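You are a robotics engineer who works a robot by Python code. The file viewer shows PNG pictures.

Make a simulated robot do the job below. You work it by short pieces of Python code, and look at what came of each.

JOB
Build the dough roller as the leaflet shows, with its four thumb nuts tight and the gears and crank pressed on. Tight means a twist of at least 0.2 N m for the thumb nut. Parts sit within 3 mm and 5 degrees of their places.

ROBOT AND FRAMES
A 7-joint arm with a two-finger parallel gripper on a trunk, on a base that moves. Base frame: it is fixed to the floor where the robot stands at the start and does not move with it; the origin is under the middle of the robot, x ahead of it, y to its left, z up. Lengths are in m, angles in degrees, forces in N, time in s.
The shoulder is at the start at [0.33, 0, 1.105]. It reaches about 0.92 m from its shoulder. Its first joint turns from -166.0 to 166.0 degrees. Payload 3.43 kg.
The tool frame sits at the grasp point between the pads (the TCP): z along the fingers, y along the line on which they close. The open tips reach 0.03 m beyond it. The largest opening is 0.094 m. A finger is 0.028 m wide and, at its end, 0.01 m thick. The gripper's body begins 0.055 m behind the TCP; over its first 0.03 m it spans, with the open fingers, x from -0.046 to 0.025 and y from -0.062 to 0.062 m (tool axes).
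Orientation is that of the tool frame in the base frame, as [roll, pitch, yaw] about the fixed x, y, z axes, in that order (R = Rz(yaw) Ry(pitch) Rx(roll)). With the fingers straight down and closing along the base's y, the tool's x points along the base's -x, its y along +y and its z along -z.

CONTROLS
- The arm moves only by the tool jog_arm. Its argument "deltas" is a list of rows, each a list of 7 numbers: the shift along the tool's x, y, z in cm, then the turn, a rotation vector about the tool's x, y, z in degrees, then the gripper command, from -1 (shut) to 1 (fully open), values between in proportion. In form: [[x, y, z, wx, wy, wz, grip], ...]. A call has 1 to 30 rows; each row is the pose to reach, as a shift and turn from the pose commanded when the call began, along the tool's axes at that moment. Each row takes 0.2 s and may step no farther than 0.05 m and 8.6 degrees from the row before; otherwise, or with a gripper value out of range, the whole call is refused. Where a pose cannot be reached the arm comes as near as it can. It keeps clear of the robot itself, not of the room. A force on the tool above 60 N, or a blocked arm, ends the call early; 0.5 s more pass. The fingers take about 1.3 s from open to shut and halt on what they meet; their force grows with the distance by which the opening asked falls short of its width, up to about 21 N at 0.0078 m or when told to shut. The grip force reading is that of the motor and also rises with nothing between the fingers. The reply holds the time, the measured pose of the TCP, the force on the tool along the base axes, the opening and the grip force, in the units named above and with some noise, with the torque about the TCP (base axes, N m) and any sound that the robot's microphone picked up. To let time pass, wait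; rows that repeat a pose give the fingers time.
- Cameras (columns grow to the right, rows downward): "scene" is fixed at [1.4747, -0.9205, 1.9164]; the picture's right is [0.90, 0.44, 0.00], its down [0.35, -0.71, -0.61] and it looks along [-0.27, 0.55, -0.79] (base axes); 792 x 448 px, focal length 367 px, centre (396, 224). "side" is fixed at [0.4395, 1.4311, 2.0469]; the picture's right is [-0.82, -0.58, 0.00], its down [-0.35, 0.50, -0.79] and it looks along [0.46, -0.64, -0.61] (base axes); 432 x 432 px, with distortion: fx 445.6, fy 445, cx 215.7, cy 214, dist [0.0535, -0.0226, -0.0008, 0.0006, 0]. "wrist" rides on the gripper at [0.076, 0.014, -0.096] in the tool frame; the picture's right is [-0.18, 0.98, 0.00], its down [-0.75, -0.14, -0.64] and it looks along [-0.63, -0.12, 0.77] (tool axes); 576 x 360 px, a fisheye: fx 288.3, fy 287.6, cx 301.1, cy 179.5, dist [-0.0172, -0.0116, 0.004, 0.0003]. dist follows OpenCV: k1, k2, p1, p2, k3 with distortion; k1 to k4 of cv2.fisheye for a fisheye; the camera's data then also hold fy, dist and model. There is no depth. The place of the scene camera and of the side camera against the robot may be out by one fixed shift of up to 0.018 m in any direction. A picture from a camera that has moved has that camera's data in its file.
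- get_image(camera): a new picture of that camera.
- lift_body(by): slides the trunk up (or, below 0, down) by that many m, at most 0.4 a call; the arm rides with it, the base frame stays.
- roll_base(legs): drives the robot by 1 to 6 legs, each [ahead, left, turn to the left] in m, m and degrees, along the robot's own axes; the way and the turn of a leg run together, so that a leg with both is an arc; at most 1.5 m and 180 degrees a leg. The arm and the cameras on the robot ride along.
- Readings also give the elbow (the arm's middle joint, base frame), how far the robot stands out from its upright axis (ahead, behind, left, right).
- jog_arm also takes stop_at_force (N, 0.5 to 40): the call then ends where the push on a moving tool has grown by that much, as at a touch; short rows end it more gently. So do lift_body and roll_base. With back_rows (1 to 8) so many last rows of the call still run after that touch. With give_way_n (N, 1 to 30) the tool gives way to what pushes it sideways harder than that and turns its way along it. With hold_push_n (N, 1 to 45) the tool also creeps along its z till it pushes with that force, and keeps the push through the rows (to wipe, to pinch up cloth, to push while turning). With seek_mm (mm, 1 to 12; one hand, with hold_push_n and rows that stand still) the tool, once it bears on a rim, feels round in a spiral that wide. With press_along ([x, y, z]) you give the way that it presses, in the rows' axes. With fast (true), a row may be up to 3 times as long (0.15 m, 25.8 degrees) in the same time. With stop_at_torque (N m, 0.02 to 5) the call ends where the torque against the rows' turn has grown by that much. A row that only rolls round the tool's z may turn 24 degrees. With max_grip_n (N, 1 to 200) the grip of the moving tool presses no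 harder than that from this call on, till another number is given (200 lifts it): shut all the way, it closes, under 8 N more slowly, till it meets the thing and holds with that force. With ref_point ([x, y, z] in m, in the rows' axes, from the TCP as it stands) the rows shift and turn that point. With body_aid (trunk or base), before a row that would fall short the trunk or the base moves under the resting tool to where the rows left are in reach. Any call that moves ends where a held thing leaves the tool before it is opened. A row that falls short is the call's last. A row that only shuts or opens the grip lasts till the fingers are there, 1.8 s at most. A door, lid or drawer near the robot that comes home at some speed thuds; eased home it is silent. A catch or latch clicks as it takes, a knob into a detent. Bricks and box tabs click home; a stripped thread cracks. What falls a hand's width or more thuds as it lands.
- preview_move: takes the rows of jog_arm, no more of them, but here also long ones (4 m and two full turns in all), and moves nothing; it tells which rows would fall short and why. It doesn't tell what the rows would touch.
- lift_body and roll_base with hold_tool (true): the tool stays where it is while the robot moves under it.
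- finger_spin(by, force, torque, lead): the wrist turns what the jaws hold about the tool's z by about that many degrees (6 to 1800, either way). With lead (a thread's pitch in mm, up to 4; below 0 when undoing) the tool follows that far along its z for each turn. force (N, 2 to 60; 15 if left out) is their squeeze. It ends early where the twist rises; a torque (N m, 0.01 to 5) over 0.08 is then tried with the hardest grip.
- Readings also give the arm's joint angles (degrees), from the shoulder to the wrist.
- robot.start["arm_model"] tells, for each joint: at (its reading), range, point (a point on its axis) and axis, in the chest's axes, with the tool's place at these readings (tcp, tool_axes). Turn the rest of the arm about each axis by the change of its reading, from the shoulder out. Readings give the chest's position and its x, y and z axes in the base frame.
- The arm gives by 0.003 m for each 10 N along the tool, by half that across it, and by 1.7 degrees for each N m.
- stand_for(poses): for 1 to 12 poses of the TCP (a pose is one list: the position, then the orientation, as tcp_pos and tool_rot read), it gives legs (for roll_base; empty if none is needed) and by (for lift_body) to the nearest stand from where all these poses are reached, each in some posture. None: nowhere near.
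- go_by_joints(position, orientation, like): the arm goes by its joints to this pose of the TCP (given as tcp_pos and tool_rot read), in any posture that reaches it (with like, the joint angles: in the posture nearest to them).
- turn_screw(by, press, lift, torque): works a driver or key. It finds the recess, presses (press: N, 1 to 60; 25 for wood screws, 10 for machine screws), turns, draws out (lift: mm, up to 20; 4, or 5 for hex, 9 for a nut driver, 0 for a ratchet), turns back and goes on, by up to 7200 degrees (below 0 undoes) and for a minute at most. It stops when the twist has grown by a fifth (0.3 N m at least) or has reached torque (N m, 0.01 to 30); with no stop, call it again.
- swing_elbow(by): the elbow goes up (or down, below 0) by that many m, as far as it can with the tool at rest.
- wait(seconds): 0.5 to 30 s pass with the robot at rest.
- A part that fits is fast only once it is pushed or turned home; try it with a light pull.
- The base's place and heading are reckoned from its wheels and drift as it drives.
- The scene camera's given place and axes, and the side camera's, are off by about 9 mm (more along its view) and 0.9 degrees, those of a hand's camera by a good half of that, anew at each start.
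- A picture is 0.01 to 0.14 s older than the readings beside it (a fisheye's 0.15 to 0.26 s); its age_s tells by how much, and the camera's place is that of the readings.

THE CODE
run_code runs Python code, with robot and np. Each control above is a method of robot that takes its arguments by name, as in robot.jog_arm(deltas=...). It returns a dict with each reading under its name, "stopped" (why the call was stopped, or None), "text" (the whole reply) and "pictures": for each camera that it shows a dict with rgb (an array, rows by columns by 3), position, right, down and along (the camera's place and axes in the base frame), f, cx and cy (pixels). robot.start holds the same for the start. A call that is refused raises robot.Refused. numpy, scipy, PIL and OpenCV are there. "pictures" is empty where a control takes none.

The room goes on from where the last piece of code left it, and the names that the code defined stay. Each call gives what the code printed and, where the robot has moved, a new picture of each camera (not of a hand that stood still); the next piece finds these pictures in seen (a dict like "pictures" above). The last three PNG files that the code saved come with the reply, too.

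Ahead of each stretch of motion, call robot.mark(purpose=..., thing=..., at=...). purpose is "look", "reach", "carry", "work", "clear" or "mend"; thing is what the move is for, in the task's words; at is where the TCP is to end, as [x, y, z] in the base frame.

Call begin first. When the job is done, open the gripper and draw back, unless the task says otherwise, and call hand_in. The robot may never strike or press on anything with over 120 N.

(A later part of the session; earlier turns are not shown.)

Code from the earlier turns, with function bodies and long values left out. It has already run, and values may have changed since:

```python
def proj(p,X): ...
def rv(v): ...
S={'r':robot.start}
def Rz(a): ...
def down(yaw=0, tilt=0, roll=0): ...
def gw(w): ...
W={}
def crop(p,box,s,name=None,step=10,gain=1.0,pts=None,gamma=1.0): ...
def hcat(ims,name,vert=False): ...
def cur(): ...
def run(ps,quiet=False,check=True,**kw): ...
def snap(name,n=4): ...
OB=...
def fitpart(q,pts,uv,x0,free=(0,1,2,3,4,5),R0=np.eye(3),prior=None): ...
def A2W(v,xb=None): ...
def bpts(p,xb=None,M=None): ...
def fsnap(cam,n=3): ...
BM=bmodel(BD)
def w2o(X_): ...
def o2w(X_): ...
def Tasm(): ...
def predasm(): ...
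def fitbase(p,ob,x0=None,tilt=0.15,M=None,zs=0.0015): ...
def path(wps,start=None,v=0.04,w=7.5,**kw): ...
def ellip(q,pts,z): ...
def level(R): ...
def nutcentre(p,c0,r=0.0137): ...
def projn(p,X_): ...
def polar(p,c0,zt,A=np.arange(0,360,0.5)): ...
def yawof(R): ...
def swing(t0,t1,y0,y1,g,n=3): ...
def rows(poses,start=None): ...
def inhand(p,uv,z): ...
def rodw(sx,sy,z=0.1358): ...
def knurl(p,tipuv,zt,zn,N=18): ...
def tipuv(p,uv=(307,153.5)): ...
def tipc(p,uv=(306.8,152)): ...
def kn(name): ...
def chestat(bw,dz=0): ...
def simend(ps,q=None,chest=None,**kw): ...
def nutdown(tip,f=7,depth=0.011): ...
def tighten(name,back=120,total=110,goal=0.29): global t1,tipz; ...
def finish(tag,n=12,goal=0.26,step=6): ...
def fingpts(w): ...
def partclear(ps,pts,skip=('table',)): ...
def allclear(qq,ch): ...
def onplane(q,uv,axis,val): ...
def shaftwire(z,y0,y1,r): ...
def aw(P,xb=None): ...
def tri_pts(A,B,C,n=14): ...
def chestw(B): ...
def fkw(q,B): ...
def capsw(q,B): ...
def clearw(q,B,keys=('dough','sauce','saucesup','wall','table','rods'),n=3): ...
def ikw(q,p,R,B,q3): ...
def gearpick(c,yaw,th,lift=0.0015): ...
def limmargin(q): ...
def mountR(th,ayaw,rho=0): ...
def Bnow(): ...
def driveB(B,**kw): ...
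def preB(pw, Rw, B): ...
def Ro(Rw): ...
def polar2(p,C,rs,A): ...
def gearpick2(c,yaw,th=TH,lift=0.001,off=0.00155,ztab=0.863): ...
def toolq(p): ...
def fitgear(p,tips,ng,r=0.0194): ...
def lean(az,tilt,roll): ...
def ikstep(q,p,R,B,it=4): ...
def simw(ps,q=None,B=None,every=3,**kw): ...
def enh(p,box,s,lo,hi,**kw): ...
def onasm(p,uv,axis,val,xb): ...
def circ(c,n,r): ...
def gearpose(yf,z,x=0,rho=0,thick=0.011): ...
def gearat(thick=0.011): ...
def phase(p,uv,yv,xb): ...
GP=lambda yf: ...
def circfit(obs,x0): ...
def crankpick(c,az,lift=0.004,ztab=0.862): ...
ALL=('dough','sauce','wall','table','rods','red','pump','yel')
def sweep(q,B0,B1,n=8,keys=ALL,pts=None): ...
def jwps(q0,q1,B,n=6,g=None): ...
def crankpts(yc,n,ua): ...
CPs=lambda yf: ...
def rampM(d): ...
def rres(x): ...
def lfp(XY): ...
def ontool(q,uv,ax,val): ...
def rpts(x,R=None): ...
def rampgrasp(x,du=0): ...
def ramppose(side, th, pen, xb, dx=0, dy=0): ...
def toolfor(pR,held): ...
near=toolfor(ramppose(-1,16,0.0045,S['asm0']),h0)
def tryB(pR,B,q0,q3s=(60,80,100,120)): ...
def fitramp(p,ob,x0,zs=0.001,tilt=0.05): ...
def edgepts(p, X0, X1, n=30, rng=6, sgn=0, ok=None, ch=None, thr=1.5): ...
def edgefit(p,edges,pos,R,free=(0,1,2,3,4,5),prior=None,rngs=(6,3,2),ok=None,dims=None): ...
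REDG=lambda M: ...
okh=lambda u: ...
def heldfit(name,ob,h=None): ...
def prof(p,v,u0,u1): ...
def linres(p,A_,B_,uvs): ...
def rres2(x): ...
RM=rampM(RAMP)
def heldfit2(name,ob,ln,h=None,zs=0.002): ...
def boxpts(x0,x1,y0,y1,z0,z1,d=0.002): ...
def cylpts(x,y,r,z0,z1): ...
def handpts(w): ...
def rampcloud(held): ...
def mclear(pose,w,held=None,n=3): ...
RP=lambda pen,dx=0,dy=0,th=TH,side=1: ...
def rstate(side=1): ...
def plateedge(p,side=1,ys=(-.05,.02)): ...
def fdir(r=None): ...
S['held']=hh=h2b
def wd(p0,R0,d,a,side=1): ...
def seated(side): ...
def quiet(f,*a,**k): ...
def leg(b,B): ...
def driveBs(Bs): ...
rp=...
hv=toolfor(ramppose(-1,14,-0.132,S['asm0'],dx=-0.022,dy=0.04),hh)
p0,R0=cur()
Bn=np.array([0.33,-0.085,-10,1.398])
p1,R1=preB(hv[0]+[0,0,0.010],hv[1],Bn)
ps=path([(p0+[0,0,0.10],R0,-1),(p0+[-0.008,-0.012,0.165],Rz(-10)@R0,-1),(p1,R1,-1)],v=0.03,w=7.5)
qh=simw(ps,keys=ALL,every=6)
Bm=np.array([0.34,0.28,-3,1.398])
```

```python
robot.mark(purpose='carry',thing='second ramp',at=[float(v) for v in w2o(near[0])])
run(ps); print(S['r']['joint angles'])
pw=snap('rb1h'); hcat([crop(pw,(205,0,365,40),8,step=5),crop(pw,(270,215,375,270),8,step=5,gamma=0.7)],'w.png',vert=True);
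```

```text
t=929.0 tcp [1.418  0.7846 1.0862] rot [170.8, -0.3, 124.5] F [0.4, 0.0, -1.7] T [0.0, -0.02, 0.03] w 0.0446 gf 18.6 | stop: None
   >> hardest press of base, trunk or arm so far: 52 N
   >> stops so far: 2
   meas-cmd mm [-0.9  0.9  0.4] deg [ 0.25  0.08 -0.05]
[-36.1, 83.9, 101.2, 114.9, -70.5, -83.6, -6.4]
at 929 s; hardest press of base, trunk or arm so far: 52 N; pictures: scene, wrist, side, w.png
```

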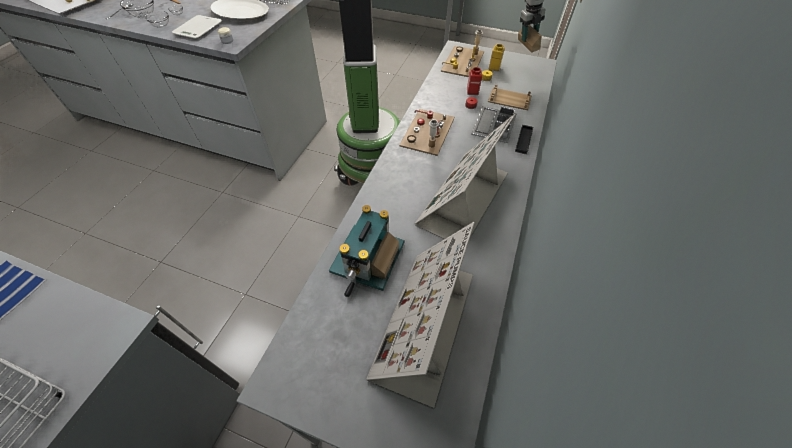

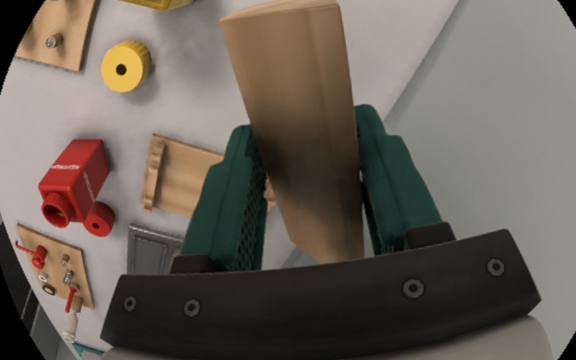

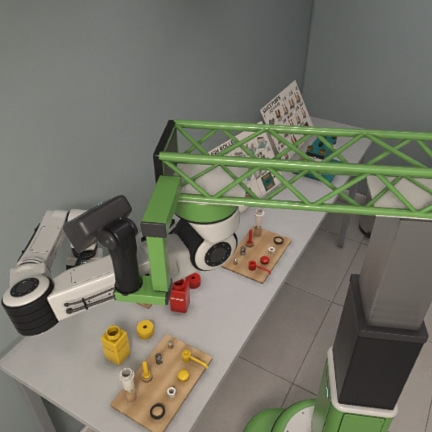

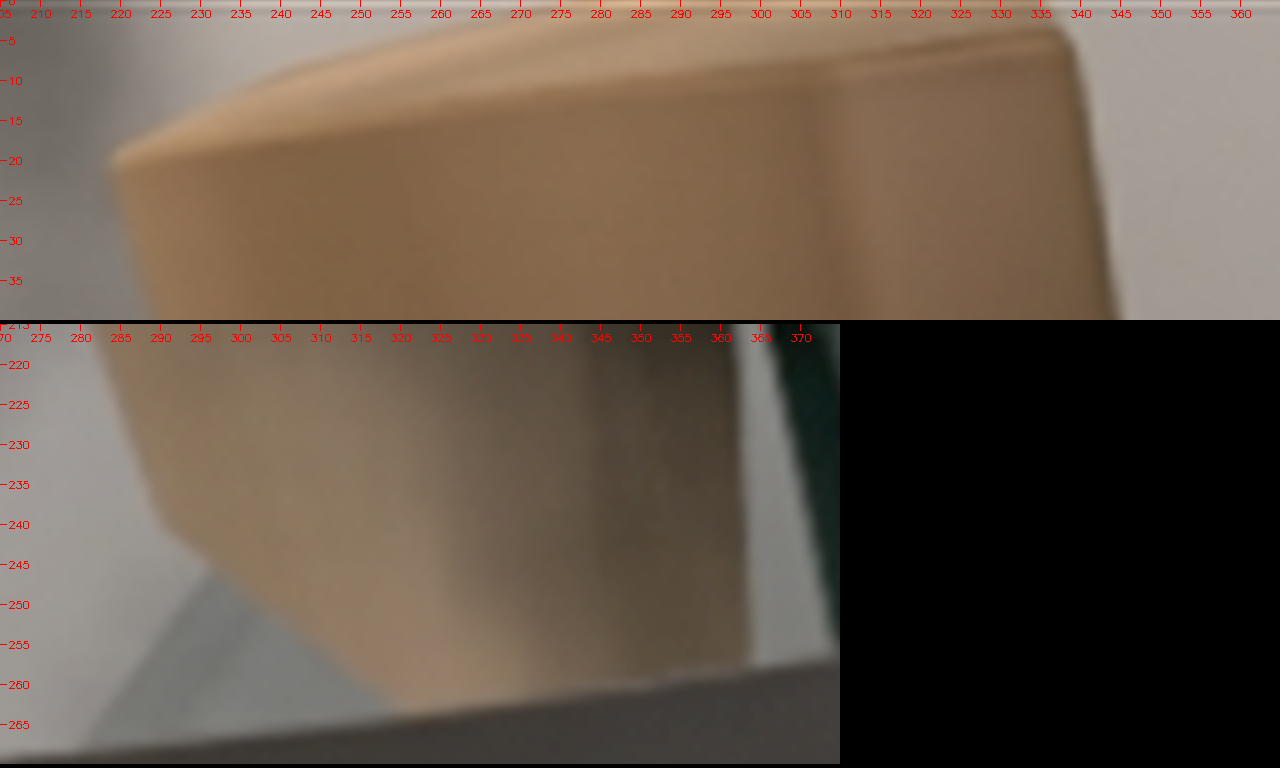

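```python
hh1=hh
ob=dict(ntl=(218.2,19.8),nsi=(307,8.2),nth=(338.2,5.3),ftl=(289.8,240))
ln=[('nsi','fsi',[(312.7,40),(346,255)]),('nth','fth',[(343.4,40),(362.6,255)]),('ftl','fsi',[(320,263.5)])]
hh=heldfit2('rb1h',ob,ln,zs=0.01); S['held']=hh
Bm=np.array([0.35,0.28,-3,1.398]); Bn[0]=0.322
driveBs([Bm,Bn]); predasm()
pw=snap('a91'); b=bpts(pw); crop(pw,(180,0,530,280),4,'w.png',pts=[v for k,v in b.items() if k.startswith(('tip','cor','ptop'))]); print(S['asm'])
```

```text
rb1h pos [-0.6  1.8 54.1] rot [-4.24 -0.25  0.2 ] hole [-0.6 15.8 53.1] res [ 0.1 -0.  -0.2  0.7 -0.1 -0.6 -0.2  0.1  0.1 -0.3  0.2  0.3  0.2  0.  -0.1  0.1]
   sd [0.24 0.32 0.39 0.29 0.17 0.06]
t=934.4 tcp [ 0.9191 -0.3843  1.0873] rot [170.9, -0.1, 84.8] F [0.5, -0.9, -2.4] T [0.02, 0.07, 0.03] w 0.0446 gf 18.6 | stop: None
   >> hardest press of base, trunk or arm so far: 52 N
   >> stops so far: 2
base now [  0.322  -0.077 -10.481   1.395]
[ 1.0245 -0.4384  0.8802  0.      0.     -5.0239]
at 934 s; hardest press of base, trunk or arm so far: 52 N; pictures: scene, wrist, side, w.png
```

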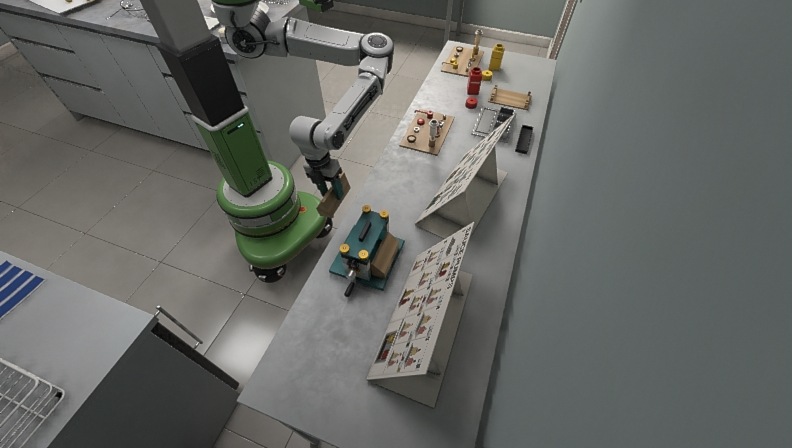

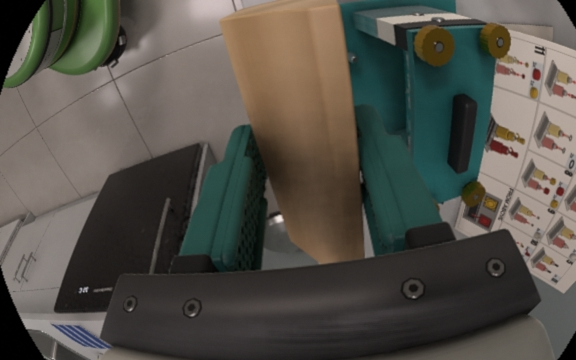

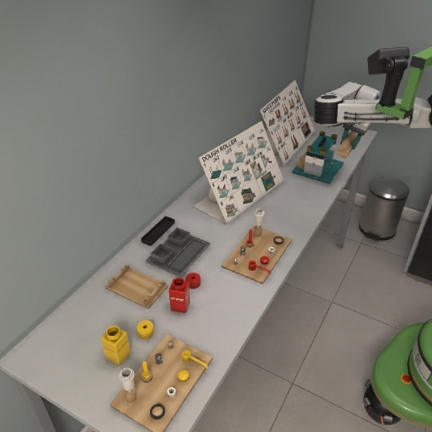

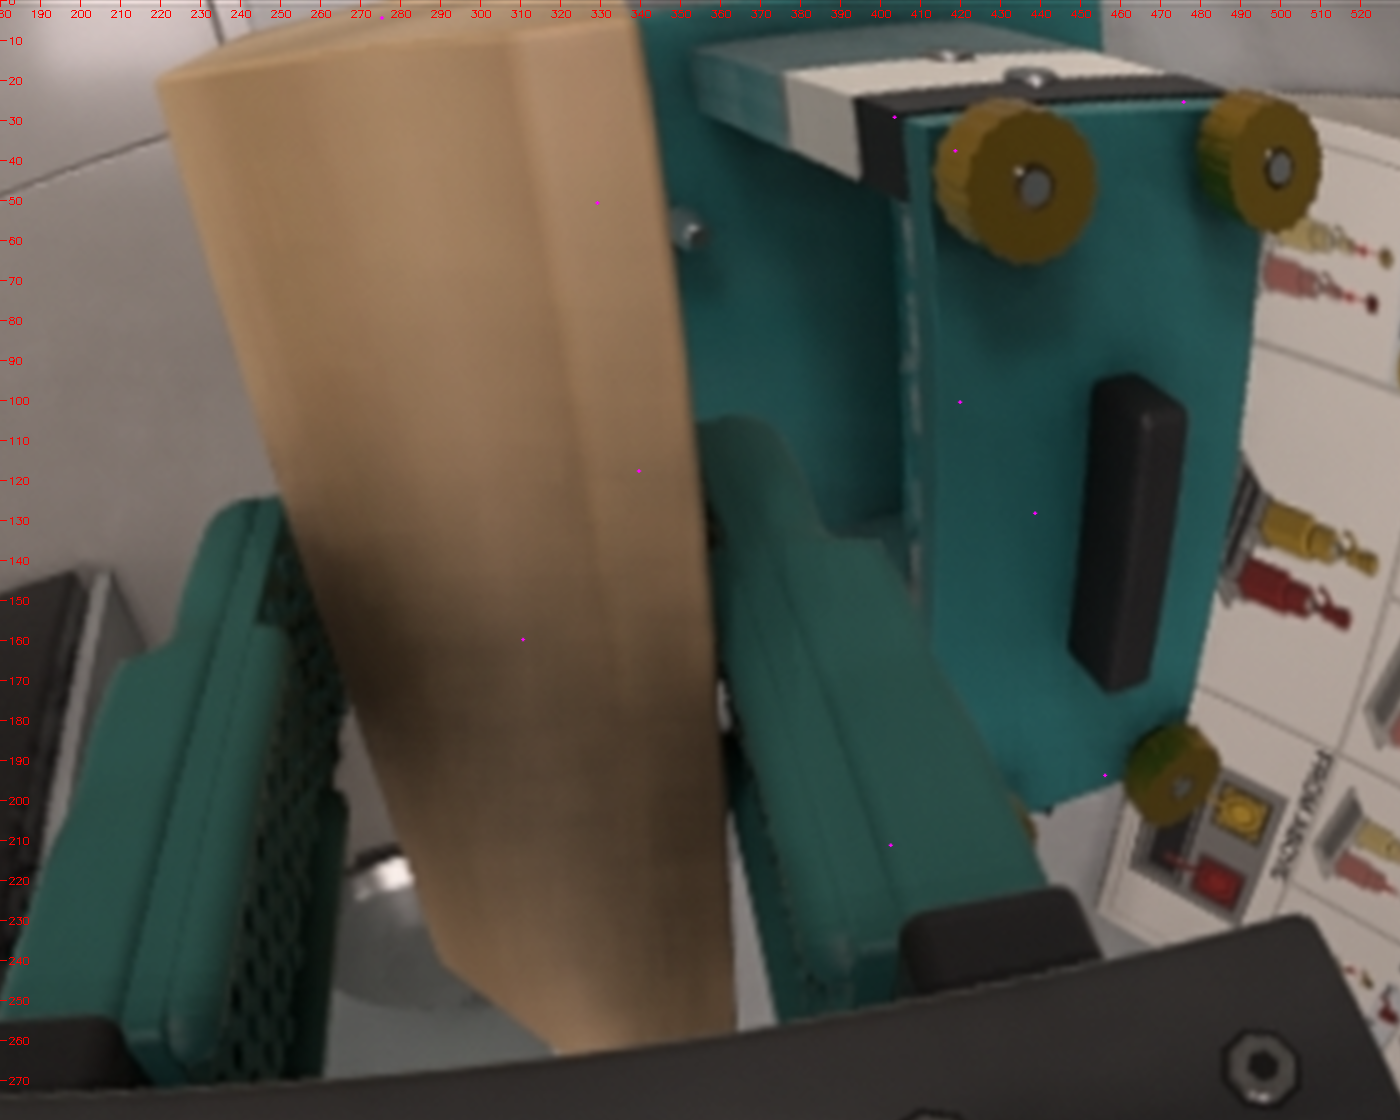

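```python
OB['a91']=dict(tipnl=(438.8,47.0),tipfl=(500,42),tipfr=(475.4,196.7),ptopnl=(353.5,58.6))
xx,R=fitbase(pw,OB['a91']); S['asm']=xx; Tasm(); print(Bnow()); RA=rv(np.radians(S['asm'][3:])); ey=RA[:,1]
hcat([crop(pw,(c[0]-12,c[1]-12,c[0]+12,c[1]+12),14,step=5,pts=proj(pw,A2W(BM[k])),gamma=0.7) for k,c in OB['a91'].items()],'w.png')
for th in(15,16,17):
    pen=0.0141-0.036*np.sin(np.radians(th)); print(th,round(pen,4),mclear(toolfor(ramppose(-1,th,pen,S['asm']),hh),0.0446,hh))
TH=16.3
RP=lambda pen,dx=0,dy=0,th=TH: (*toolfor(ramppose(-1,th,pen,S['asm'],dx=-dx,dy=dy),S['held']),-1)
rstate()
ps=path([RP(-0.07,0.03,0.008),RP(-0.020,0.023,0)],v=0.028,blend=0.025)
print([mclear(p_,0.044,hh,1)[0][0] for p_ in ps]); simw(ps,keys=ALL,every=2)
```

```text
base [ 1.0479 -0.4526  0.8831  0.231   0.2255 -4.0799] rms 0.29 max 0.60
[  0.3016  -0.0534 -11.4246   1.3947]
15 0.0048 [(1.3, 'body', 'plate'), (5.5, 'fing', 'plate'), (6.0, 'ramp', 'blocks')]
16 0.0042 [(2.3, 'body', 'plate'), (5.9, 'ramp', 'blocks'), (7.1, 'fing', 'plate')]
17 0.0036 [(4.0, 'body', 'plate'), (6.0, 'ramp', 'blocks'), (8.7, 'fing', 'plate')]
holes [array([-109.4,   98.4,  153.7]), array([-111.3,   18.5,  154.1])] outer edge [array([-143.6,  124.2,  145.2]), array([-146.6,   -5.8,  145.8])]
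[55.2, 46.6, 38.7, 30.3, 26.9, 26.5, 26.1]
0 [ 0.976 -0.323  1.077] [-35.  83. 102. 114. -69. -83.  -7.] e0.000 (0.052, 'upper', 'bracket')
2 [ 0.992 -0.35   1.037] [-30.  80. 104. 106. -65. -81.  -7.] e0.000 (0.071, 'upper', 'bracket')
4 [ 1.004 -0.368  0.993] [-26.  76. 107.  99. -61. -78.  -6.] e0.000 (0.083, 'body', 'rods')
6 [ 1.008 -0.371  0.966] [-25.  74. 108.  96. -59. -76.  -5.] e0.000 (0.071, 'body', 'rods')
worst (0.052, 'upper', 'bracket')
at 934 s; hardest press of base, trunk or arm so far: 52 N; pictures: w.png
```

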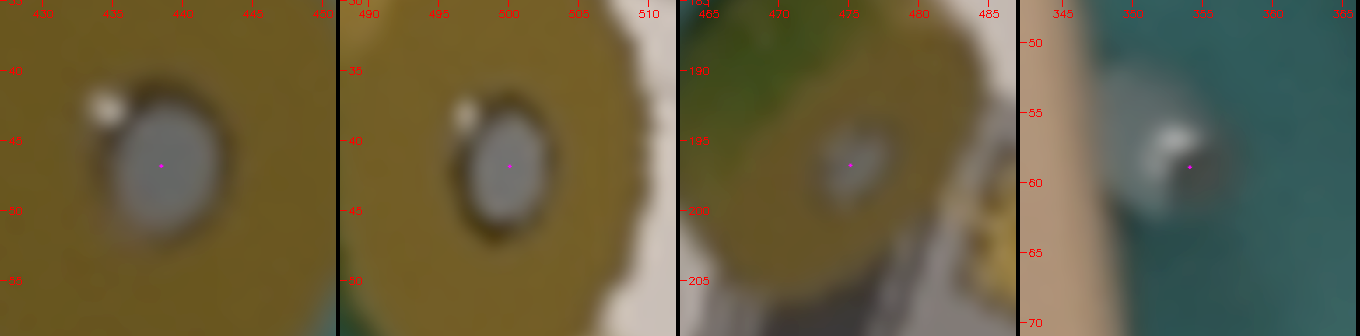

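```python
robot.mark(purpose='carry',thing='second ramp',at=[float(v) for v in RP(0.004)[0]])
run(ps)
pw=snap('a92'); b=bpts(pw); hcat([crop(pw,(200,0,520,280),3.5,pts=[v for k,v in b.items() if k.startswith(('tip','cor','ptop'))],gamma=0.7),crop(pw,(330,5,370,45),12,step=5,gamma=0.7,pts=b['ptopnl'])],'w.png')
plateedge(pw,side=-1,ys=(-.05,.02))
```

```text
t=937.0 tcp [ 0.9457 -0.446   0.965 ] rot [168.1, -0.4, 86.3] F [1.7, 0.4, -2.7] T [-0.02, 0.01, 0.0] w 0.0446 gf 18.6 | stop: None
   >> hardest press of base, trunk or arm so far: 52 N
   >> stops so far: 2
   meas-cmd mm [-0.9 -0.4 -1.5] deg [-0.06 -0.03  0.12]
0.1125 [[-45.5, 48.3], [-45.5, 39.3], [-45.5, 30.2], [-45.4, 21.1], [-45.4, 12.0], [-45.5, 2.9], [-45.6, -6.1], [-45.4, -15.4]]
0.12 [[-42.5, 48.0], [-42.5, 38.6], [-42.5, 29.3], [-42.4, 19.9], [-42.4, 10.5], [-42.3, 1.1], [-42.1, -8.4], [-42.2, -17.7]]
at 937 s; hardest press of base, trunk or arm so far: 52 N; pictures: scene, wrist, side, w.png
```

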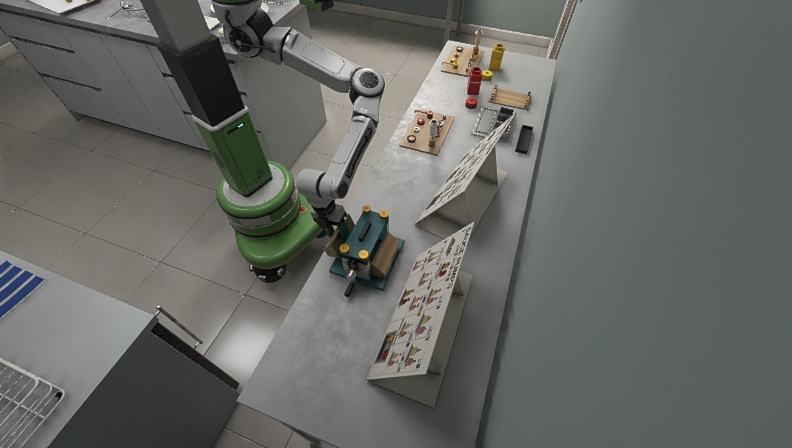

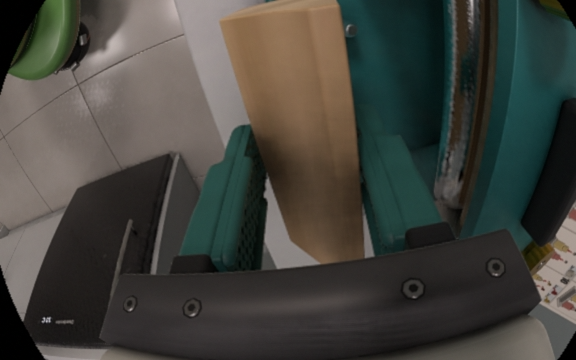

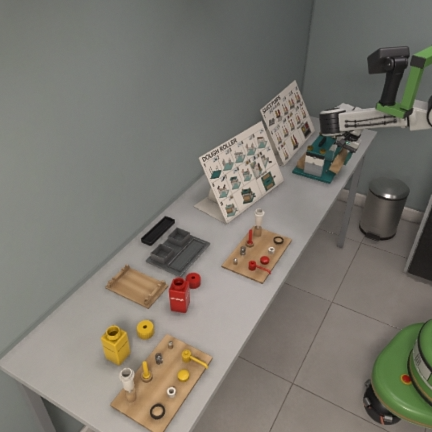

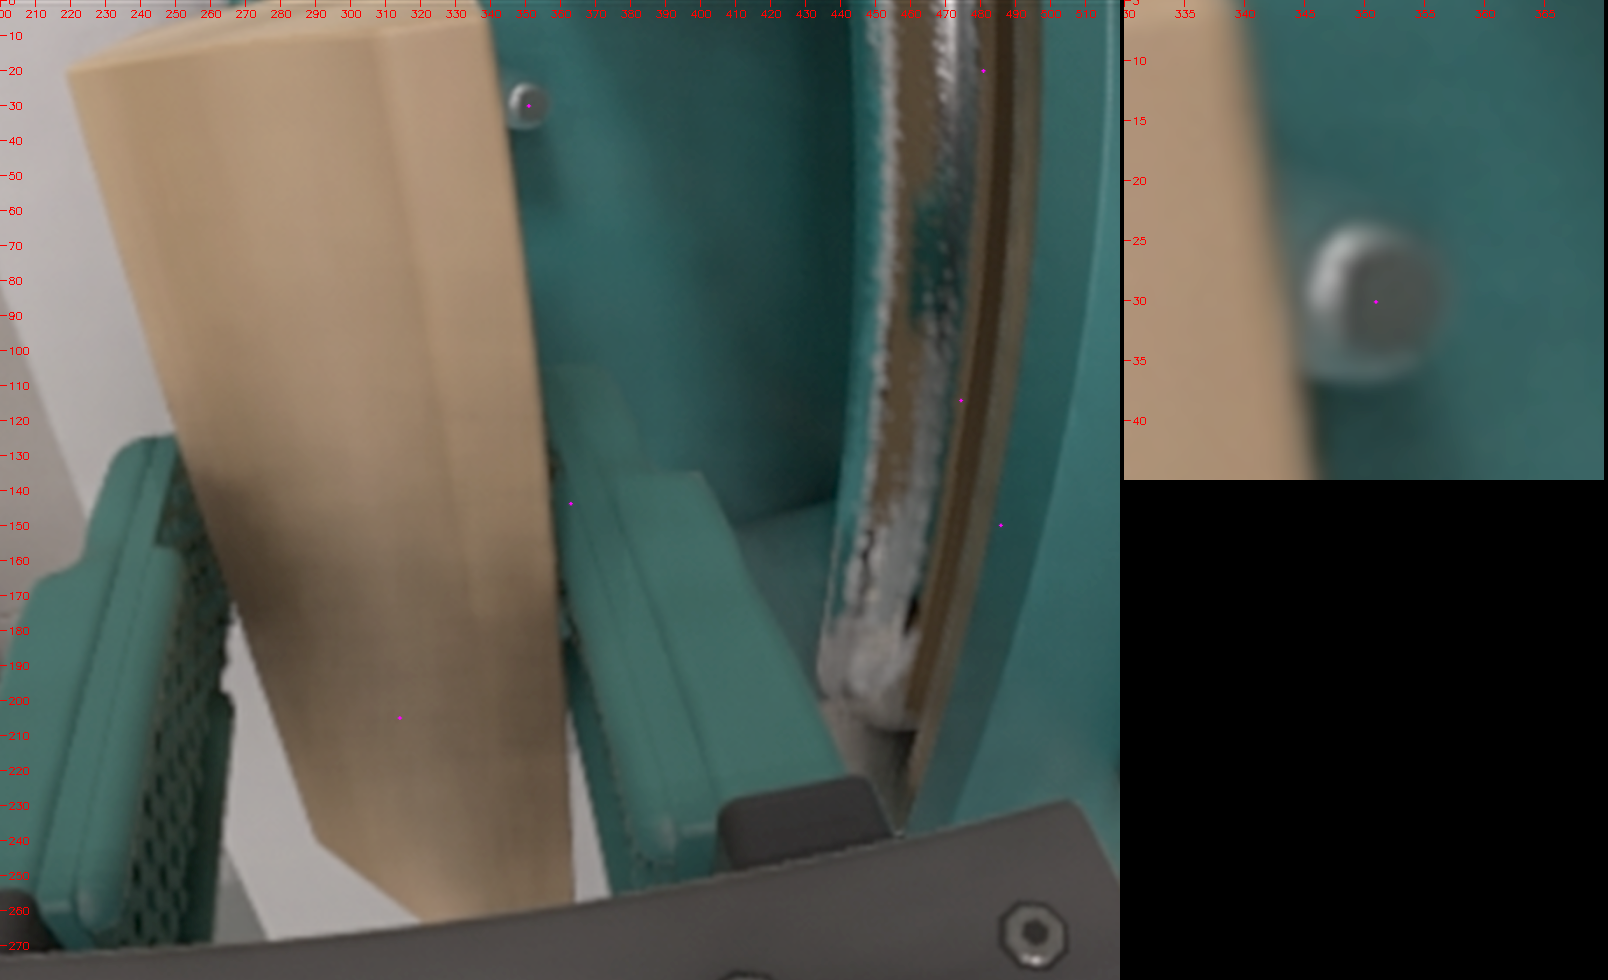

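```python
print((onasm(pw,(352.3,30.2),2,0.0141,S['asm'])*1000).round(1))
e=edgepts(pw,A2W([-.042,.05,.1125]),A2W([-.042,-.02,.1125]),n=8,rng=3); print([(onasm(pw,u,2,.1125,S['asm'])[:2]*1000).round(1).tolist() for f,u in e])
for n in('rb1h','a92'): print(n,prof(W[n],40,308,350)); print(prof(W[n],40,218,232),np.round(W[n]['rgb'][8:19,250:255].astype(float).mean((1,2))))
S['asm'][:3]+=RA@[0.0010,0,-0.0008]
ps=path([RP(-0.008,0.004,0),RP(-0.0035,0,0)],v=0.012,blend=0.005); print([mclear(p_,0.044,hh,1)[0] for p_ in ps])
run(ps); rstate()
pw=snap('a93'); plateedge(pw,side=-1,ys=(-.05,-.015))
```

```text
[-51.2  39.7  14.1]
[[-41.8, 47.9], [-41.8, 38.5], [-41.8, 29.0], [-41.8, 19.6], [-41.7, 10.2], [-41.7, 0.8], [-41.6, -8.8], [-41.6, -18.2]]
rb1h [ 91  90  90  89  91  93  96  98 101 101 101 100  99  98  98  97  96  95  95  94  94  93  93  92  92  91  91  90  90  89  88  87  87  86  82  77  83 114 152
 155 153 153]
[122 123 123 123 123 122 120 117 116 114 113 111 111 110] [159. 155. 147. 139. 136. 132. 126. 119. 105. 100.  99.]
a92 [110 110 109 109 112 115 118 120 121 122 122 122 121 121 120 120 120 120 119 119 119 118 118 117 117 116 116 115 114 113 113 113 112 111 108 101  84  58  31
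  26  29  30]
[157 156 156 155 155 151 139 129 126 125 124 122 121 121] [147. 144. 139. 135. 134. 135. 134. 128. 118. 112. 112.]
[(22.0, 'ramp', 'blocks'), (13.0, 'ramp', 'blocks'), (7.5, 'ramp', 'blocks'), (6.0, 'ramp', 'blocks')]
t=938.3 tcp [ 0.9697 -0.4477  0.9466] rot [168.1, -0.4, 86.3] F [0.4, 0.1, -2.7] T [0.0, 0.04, 0.0] w 0.0446 gf 18.5 | stop: None
   >> hardest press of base, trunk or arm so far: 52 N
   >> stops so far: 2
   meas-cmd mm [-0.6 -0.9 -2.1] deg [-0.09 -0.06  0.14]
holes [array([-52.5,  39. ,  15.5]), array([-52.3, -41. ,  15.6])] outer edge [array([-86.9,  63.9,   5.4]), array([-86.6, -66.1,   5.6])]
0.1125 [[-41.5, 48.8], [-41.4, 44.1], [-41.4, 39.3], [-41.5, 34.6], [-41.3, 29.8], [-41.5, 25.2], [-44.5, 22.2], [-41.5, 15.7]]
0.12 [[-42.1, 49.0], [-42.0, 44.3], [-42.0, 39.6], [-42.0, 34.9], [-41.9, 30.1], [-42.0, 25.4], [-41.9, 20.7], [-41.9, 16.0]]
at 938 s; hardest press of base, trunk or arm so far: 52 N; pictures: scene, wrist, side
```

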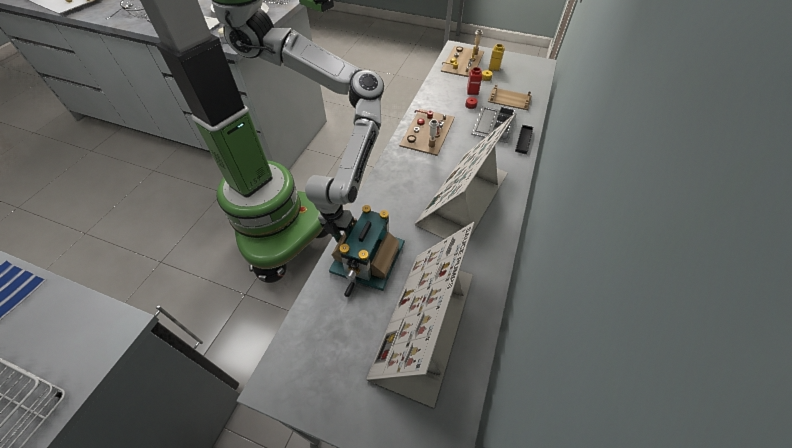

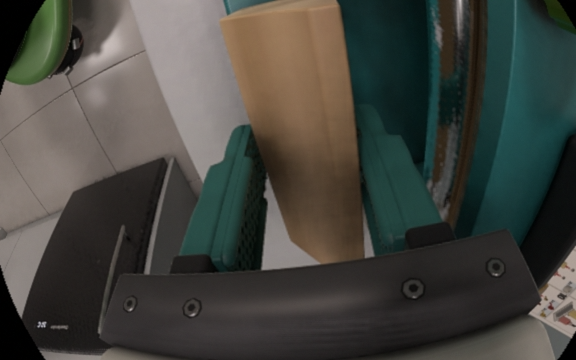

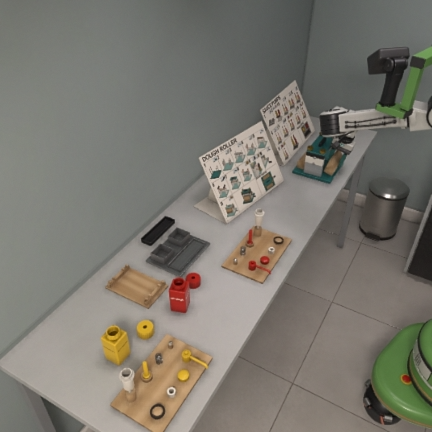

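```python
ps=[RP(z,-0.0004,0.0002) for z in np.arange(-0.0028,0.0078,0.0007)]
r=run(ps,stop_at_force=3); rstate(); fdir()
p0,R0=cur(); dn=[float(v) for v in R0.T@[0,0,-1]]
```

```text
t=941.8 tcp [ 0.9699 -0.4479  0.9371] rot [168.3, -0.3, 86.2] F [-0.3, -0.3, -2.4] T [-0.03, 0.07, -0.02] w 0.0446 gf 18.9 | stop: stopped in row 15: the force on the tool changed by as much as was asked; the commanded pose now lies on the row's line, as far along as the tool got
   >> hardest press of base, trunk or arm so far: 52 N
   >> stops so far: 2
   >> stopped in row 15: the force on the tool changed by as much as was asked; the commanded pose now lies on the row's line, as far along as the tool got
   meas-cmd mm [-0.9 -1.4  0.5] deg [-0.18  0.11  0.09]
   (resynced)
holes [array([-52.6,  38.6,   6.7]), array([-52.5, -41.4,   7. ])] outer edge [array([-87. ,  63.5,  -3.4]), array([-86.8, -66.5,  -2.9])]
F asm [-0.3 -0.3 -0.2] T asm [-0.03  0.07 -0.02]
at 942 s; hardest press of base, trunk or arm so far: 52 N; pictures: scene, wrist, side
```

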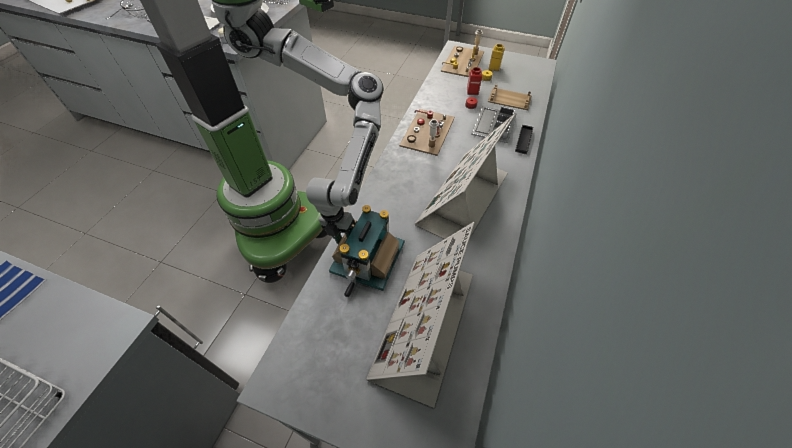

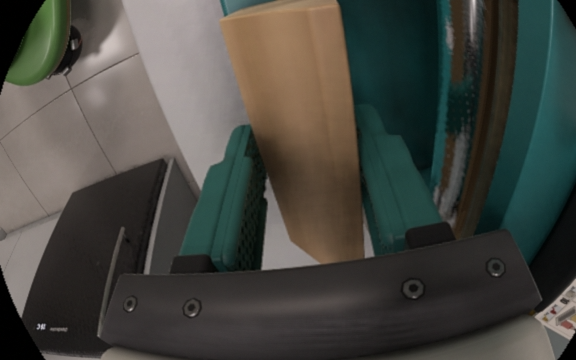

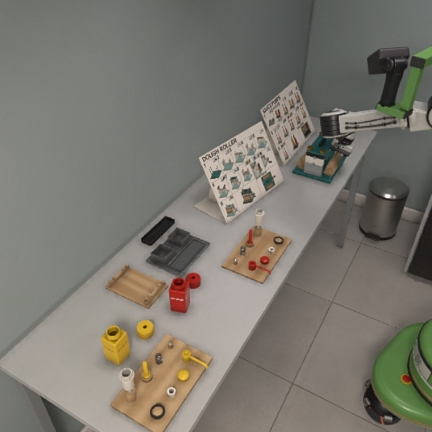

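```python
p0,R0=cur()
pa=(p0+[0,0,0.0003],R0,gw(0.051))
ps=[pa]+path([(*wd(p0,R0,0.022,2,-1),gw(0.051)),(*wd(p0,R0,0.042,6,-1),gw(0.051)),(*wd(p0,R0,0.06,7,-1),gw(0.051))],start=pa,v=0.007,w=3,blend=0.005)
print(len(ps),[mclear((p_[0]+[0.0006,0.0009,0.002],p_[1]),0.051,None,1)[0][0] for p_ in ps]); simw(ps,keys=ALL,every=5)
robot.mark(purpose='clear',thing='second ramp',at=[float(v) for v in ps[-1][0]])
run([ps[0]]+ps)
pw=snap('a94')
crop(pw,(180,0,500,280),4,'w.png',gamma=0.8,pts=proj(pw,seated(-1)));
```

```text
11 [1.9, 4.6, 6.1, 6.3, 6.4, 6.4, 6.2, 6.0, 7.9, 9.5, 10.8]
0 [ 1.032 -0.371  0.938] [-25.  71. 108.  89. -58. -72.  -0.] e0.000 (0.037, 'cam', 'rods')
5 [ 1.027 -0.371  0.966] [-25.  74. 108.  95. -55. -76.  -6.] e0.000 (0.063, 'cam', 'rods')
10 [ 1.02  -0.372  0.991] [-25.  76. 107. 100. -54. -79. -10.] e0.000 (0.082, 'box', 'rods')
worst (0.037, 'cam', 'rods')
t=945.3 tcp [ 0.956  -0.4485  0.9921] rot [161.0, -0.5, 86.3] F [0.3, 0.8, -0.7] T [0.02, -0.01, 0.0] w 0.0514 gf 0.1 | stop: None
   >> hardest press of base, trunk or arm so far: 52 N
   >> stops so far: 2
   meas-cmd mm [-1.7 -0.3  0.6] deg [ 0.33 -0.27 -0.02]
at 945 s; hardest press of base, trunk or arm so far: 52 N; pictures: scene, wrist, side, w.png
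```

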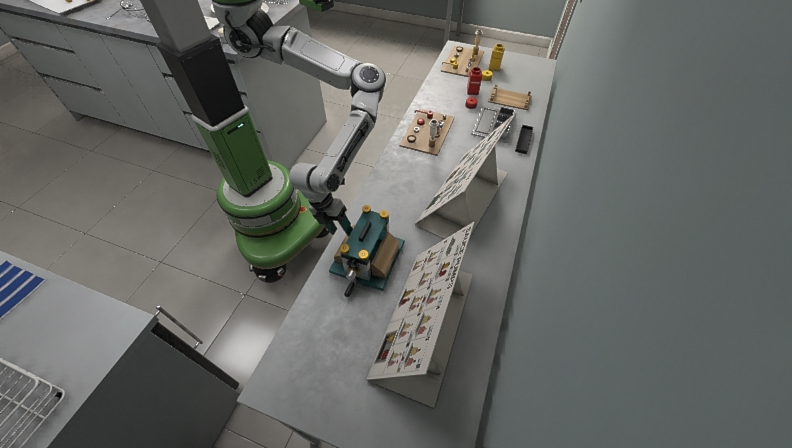

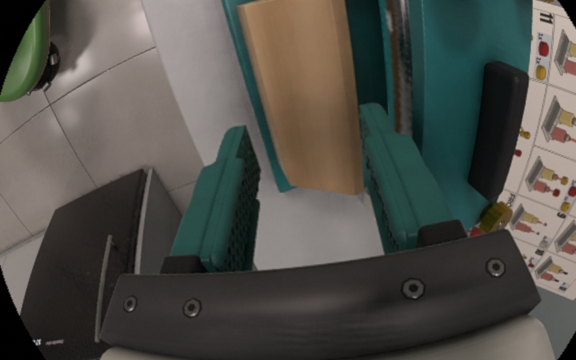

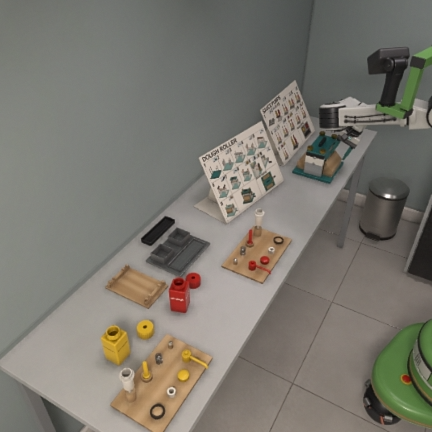

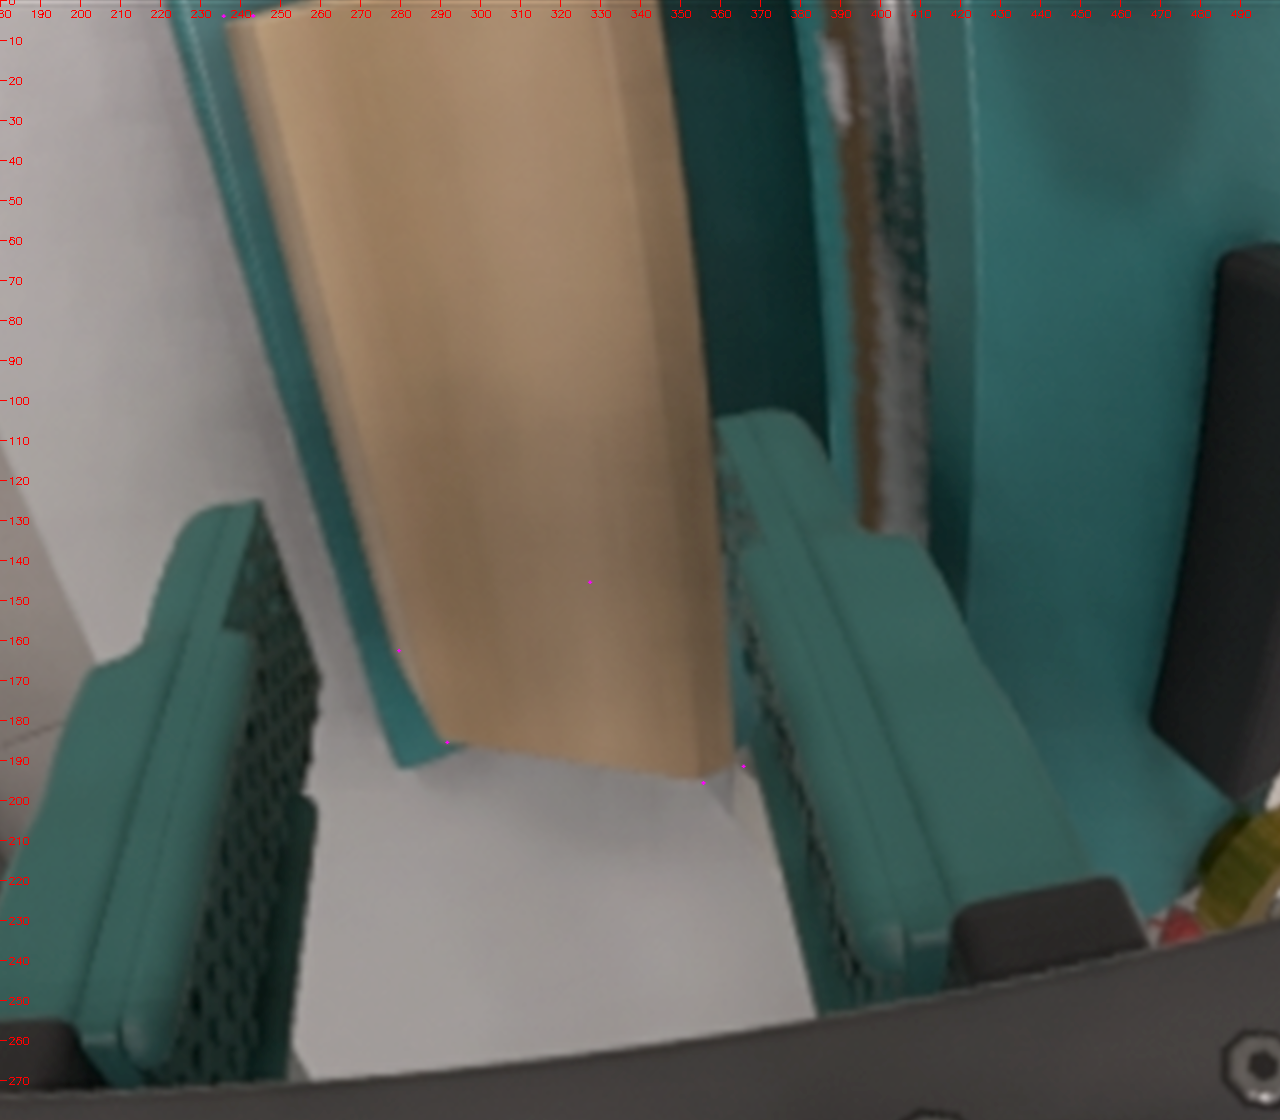

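```python
p0,R0=cur(); pe=A2W([-0.135,0.10,0.19]); Re=rv(np.radians(-8)*ey)@down(S['asm'][5]-68)
ps=path([(p0-R0[:,2]*0.035+RA@[-0.006,0.004,0],R0,gw(0.056)),(pe,Re,1)],v=0.03,blend=0.025)
print([mclear(p_,(p_[2]+1)*0.047,None,1)[0][0] for p_ in ps]); simw(ps,keys=ALL,every=3)
robot.mark(purpose='clear',thing='dough roller',at=[float(v) for v in pe])
run(ps)
pw=snap('a95'); crop(pw,(220,0,560,280),4.5,'w.png',gamma=0.75,pts=proj(pw,np.vstack([seated(-1),seated(1)])));
```

```text
[13.3, 21.2, 29.7, 31.5, 35.0, 44.2, 50.8]
0 [ 1.013 -0.371  1.004] [-25.  77. 106. 102. -54. -81. -11.] e0.000 (0.088, 'upper', 'bracket')
3 [ 0.985 -0.322  1.049] [-35.  78. 103. 112. -61. -85. -19.] e0.000 (0.062, 'upper', 'bracket')
6 [ 0.968 -0.275  1.073] [-44.  79. 101. 118. -67. -86. -25.] e0.000 (0.038, 'upper', 'bracket')
worst (0.038, 'upper', 'bracket')
t=947.3 tcp [ 0.9223 -0.3453  1.0735] rot [172.3, 2.9, 107.4] F [0.3, -0.3, -0.2] T [0.0, -0.01, 0.0] w 0.0939 gf 0.1 | stop: None
   >> hardest press of base, trunk or arm so far: 52 N
   >> stops so far: 2
   meas-cmd mm [ 0.2 -0.9  0.4] deg [ 0.11 -0.2  -0.28]
at 947 s; hardest press of base, trunk or arm so far: 52 N; pictures: scene, wrist, side, w.png
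```

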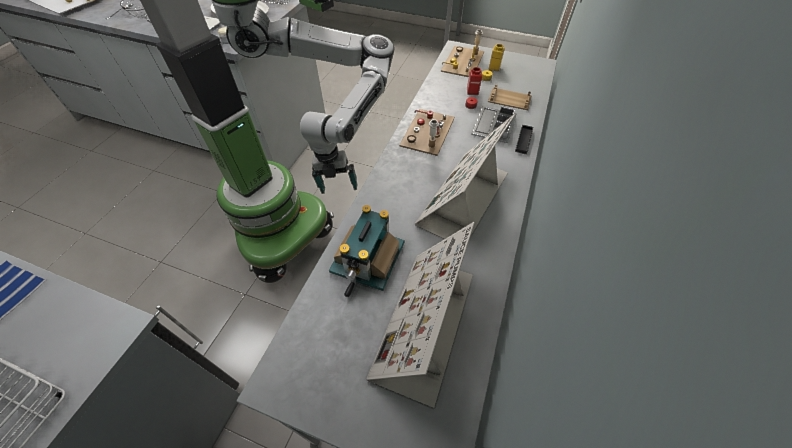

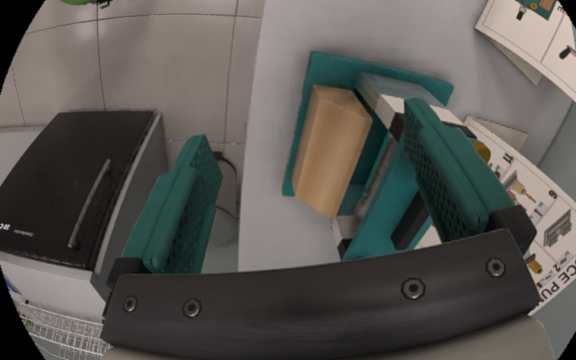

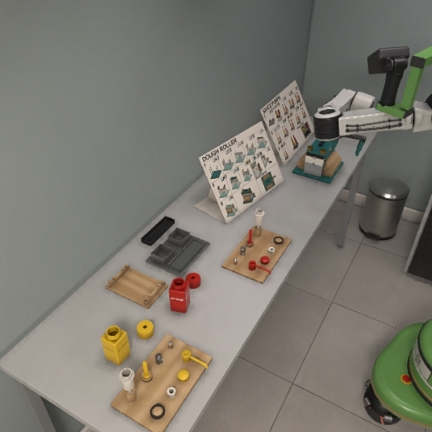

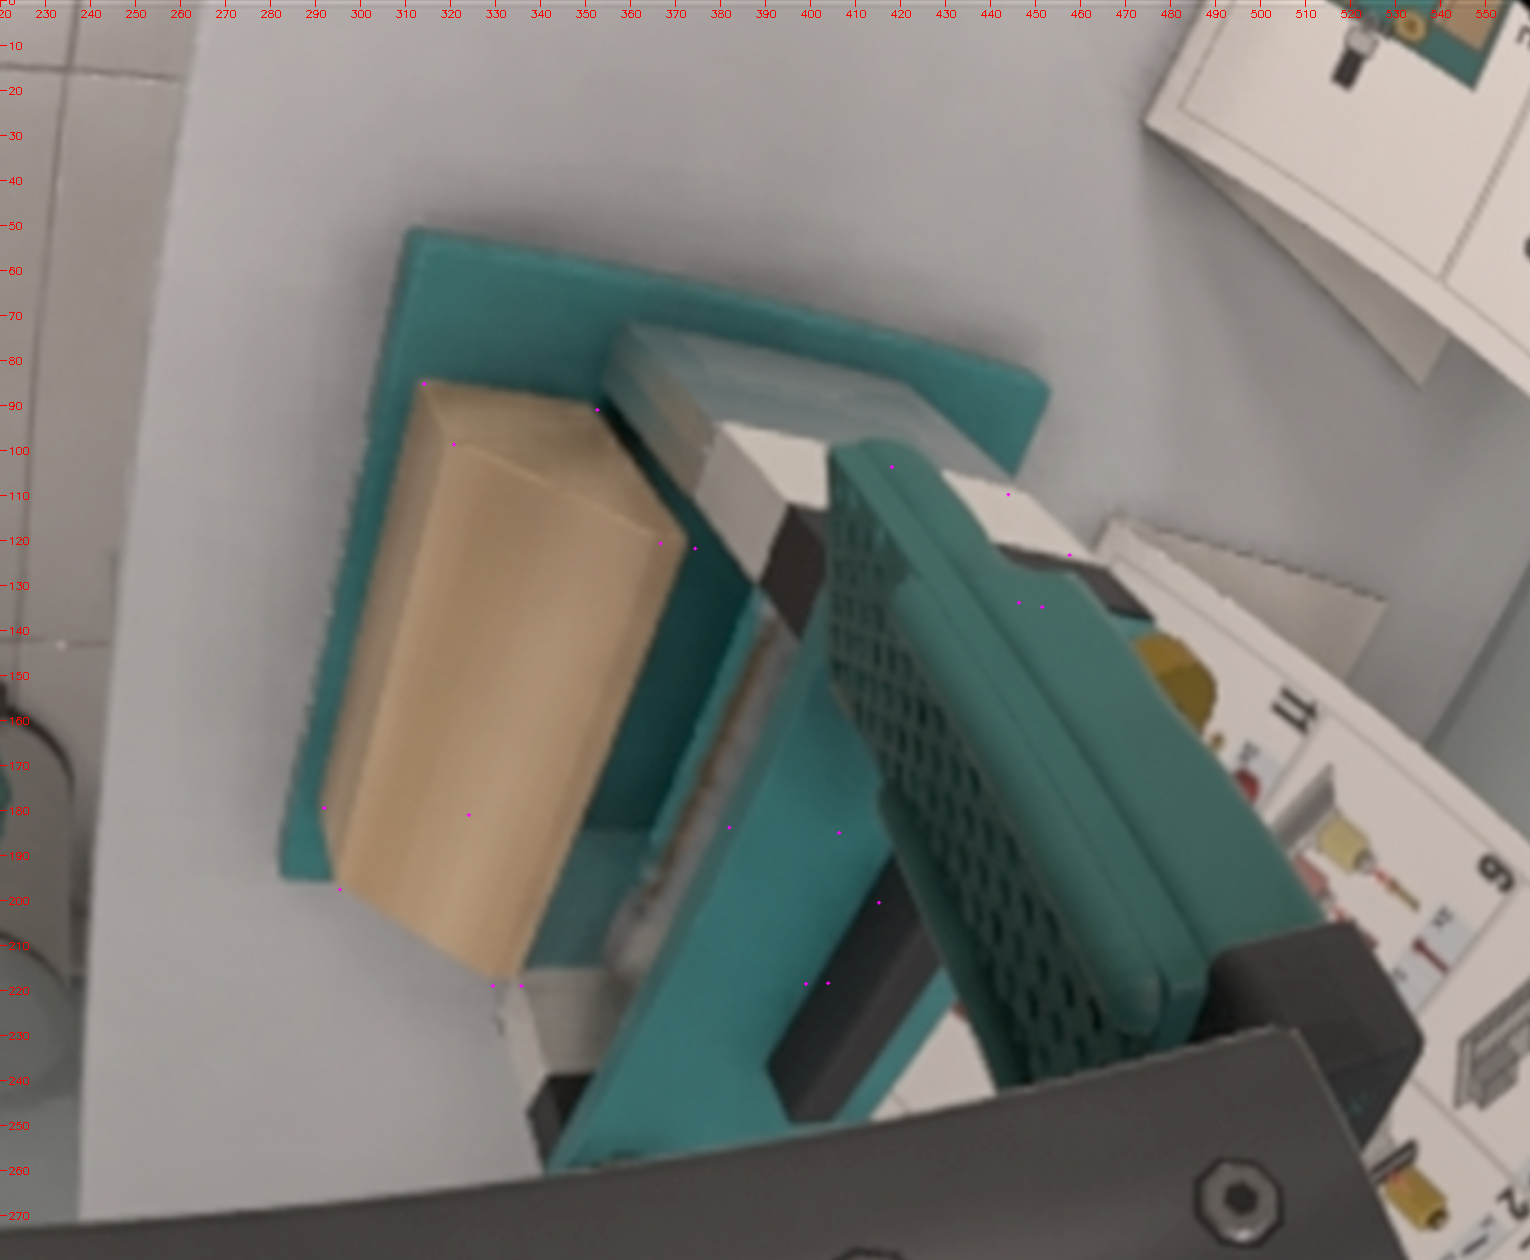

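```python
ob=dict(o0nl=(359.3,71),o0fl=(422.5,85.5),o1nl=(380,93.5),o2nl=(395.3,112),i2nl=(388.3,129.5),o2fl=(465,125),i1nr=(335.5,215),i2nr=(341,239.3))
xb,R=fitbase(pw,ob,zs=0.003,tilt=0.3)
ro=dict(nbl=(312.7,84),nbh=(352,89.7),ntl=(320,97.3),nsi=(365,118.7),nth=(372.8,119.7),fbl=(290.7,179),ftl=(293.8,196),fsi=(328,217.5),fth=(334.8,217.5))
def relramp(p,ro,side,xb,prior=None):
    pos,R0_=ramppose(side,0,0.0141,xb); xx,R,e=fitpart(p,[RM[k] for k in ro],list(ro.values()),np.r_[pos,0,0,0],R0=R0_,prior=prior)
    RA_=rv(np.radians(xb[3:])); print('side',side,'off mm',((xx[:3]-pos)@RA_*1000).round(1),'deg',(xx[3:]@RA_).round(1),'rms %.2f'%np.std(e))
relramp(pw,ro,-1,xb)
relramp(W['a89'],dict(nbl=(234.2,5.5),ntl=(240,5.3),fbl=(279,162),ftl=(290.5,184),fsi=(353.7,194),fth=(364,191)),1,np.r_[1.0565,-0.4482,0.8812,0.07,0.02,-2.98],prior=[.01,.01,.002,10,10,10])
sc2=fsnap('scene'); sd2=fsnap('side'); st=robot.start['pictures']
hcat([hcat([crop(st['scene'],(300,20,580,420),2.2,step=0),crop(sc2,(300,20,580,420),2.2,step=0)],None),hcat([crop(st['side'],(20,70,400,432),1.7,step=0),crop(sd2,(20,70,400,432),1.7,step=0)],None)],'cmp.png',vert=True)
hcat([crop(sc2,(320,195,415,305),8,step=0),crop(sd2,(285,125,355,195),10,step=0)],'fin.png');
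```

```text
base [ 1.0493 -0.453   0.8793 -0.4729 -0.1201 -3.7673] rms 0.66 max 1.42
side -1 off mm [-1.5  0.8  1.3] deg [ 0.3  0.4 -0.6] rms 0.31
side 1 off mm [-0.1 -0.  -0.5] deg [ 0.5  0.3 -0.1] rms 0.24
at 947 s; hardest press of base, trunk or arm so far: 52 N; pictures: cmp.png, fin.png
```

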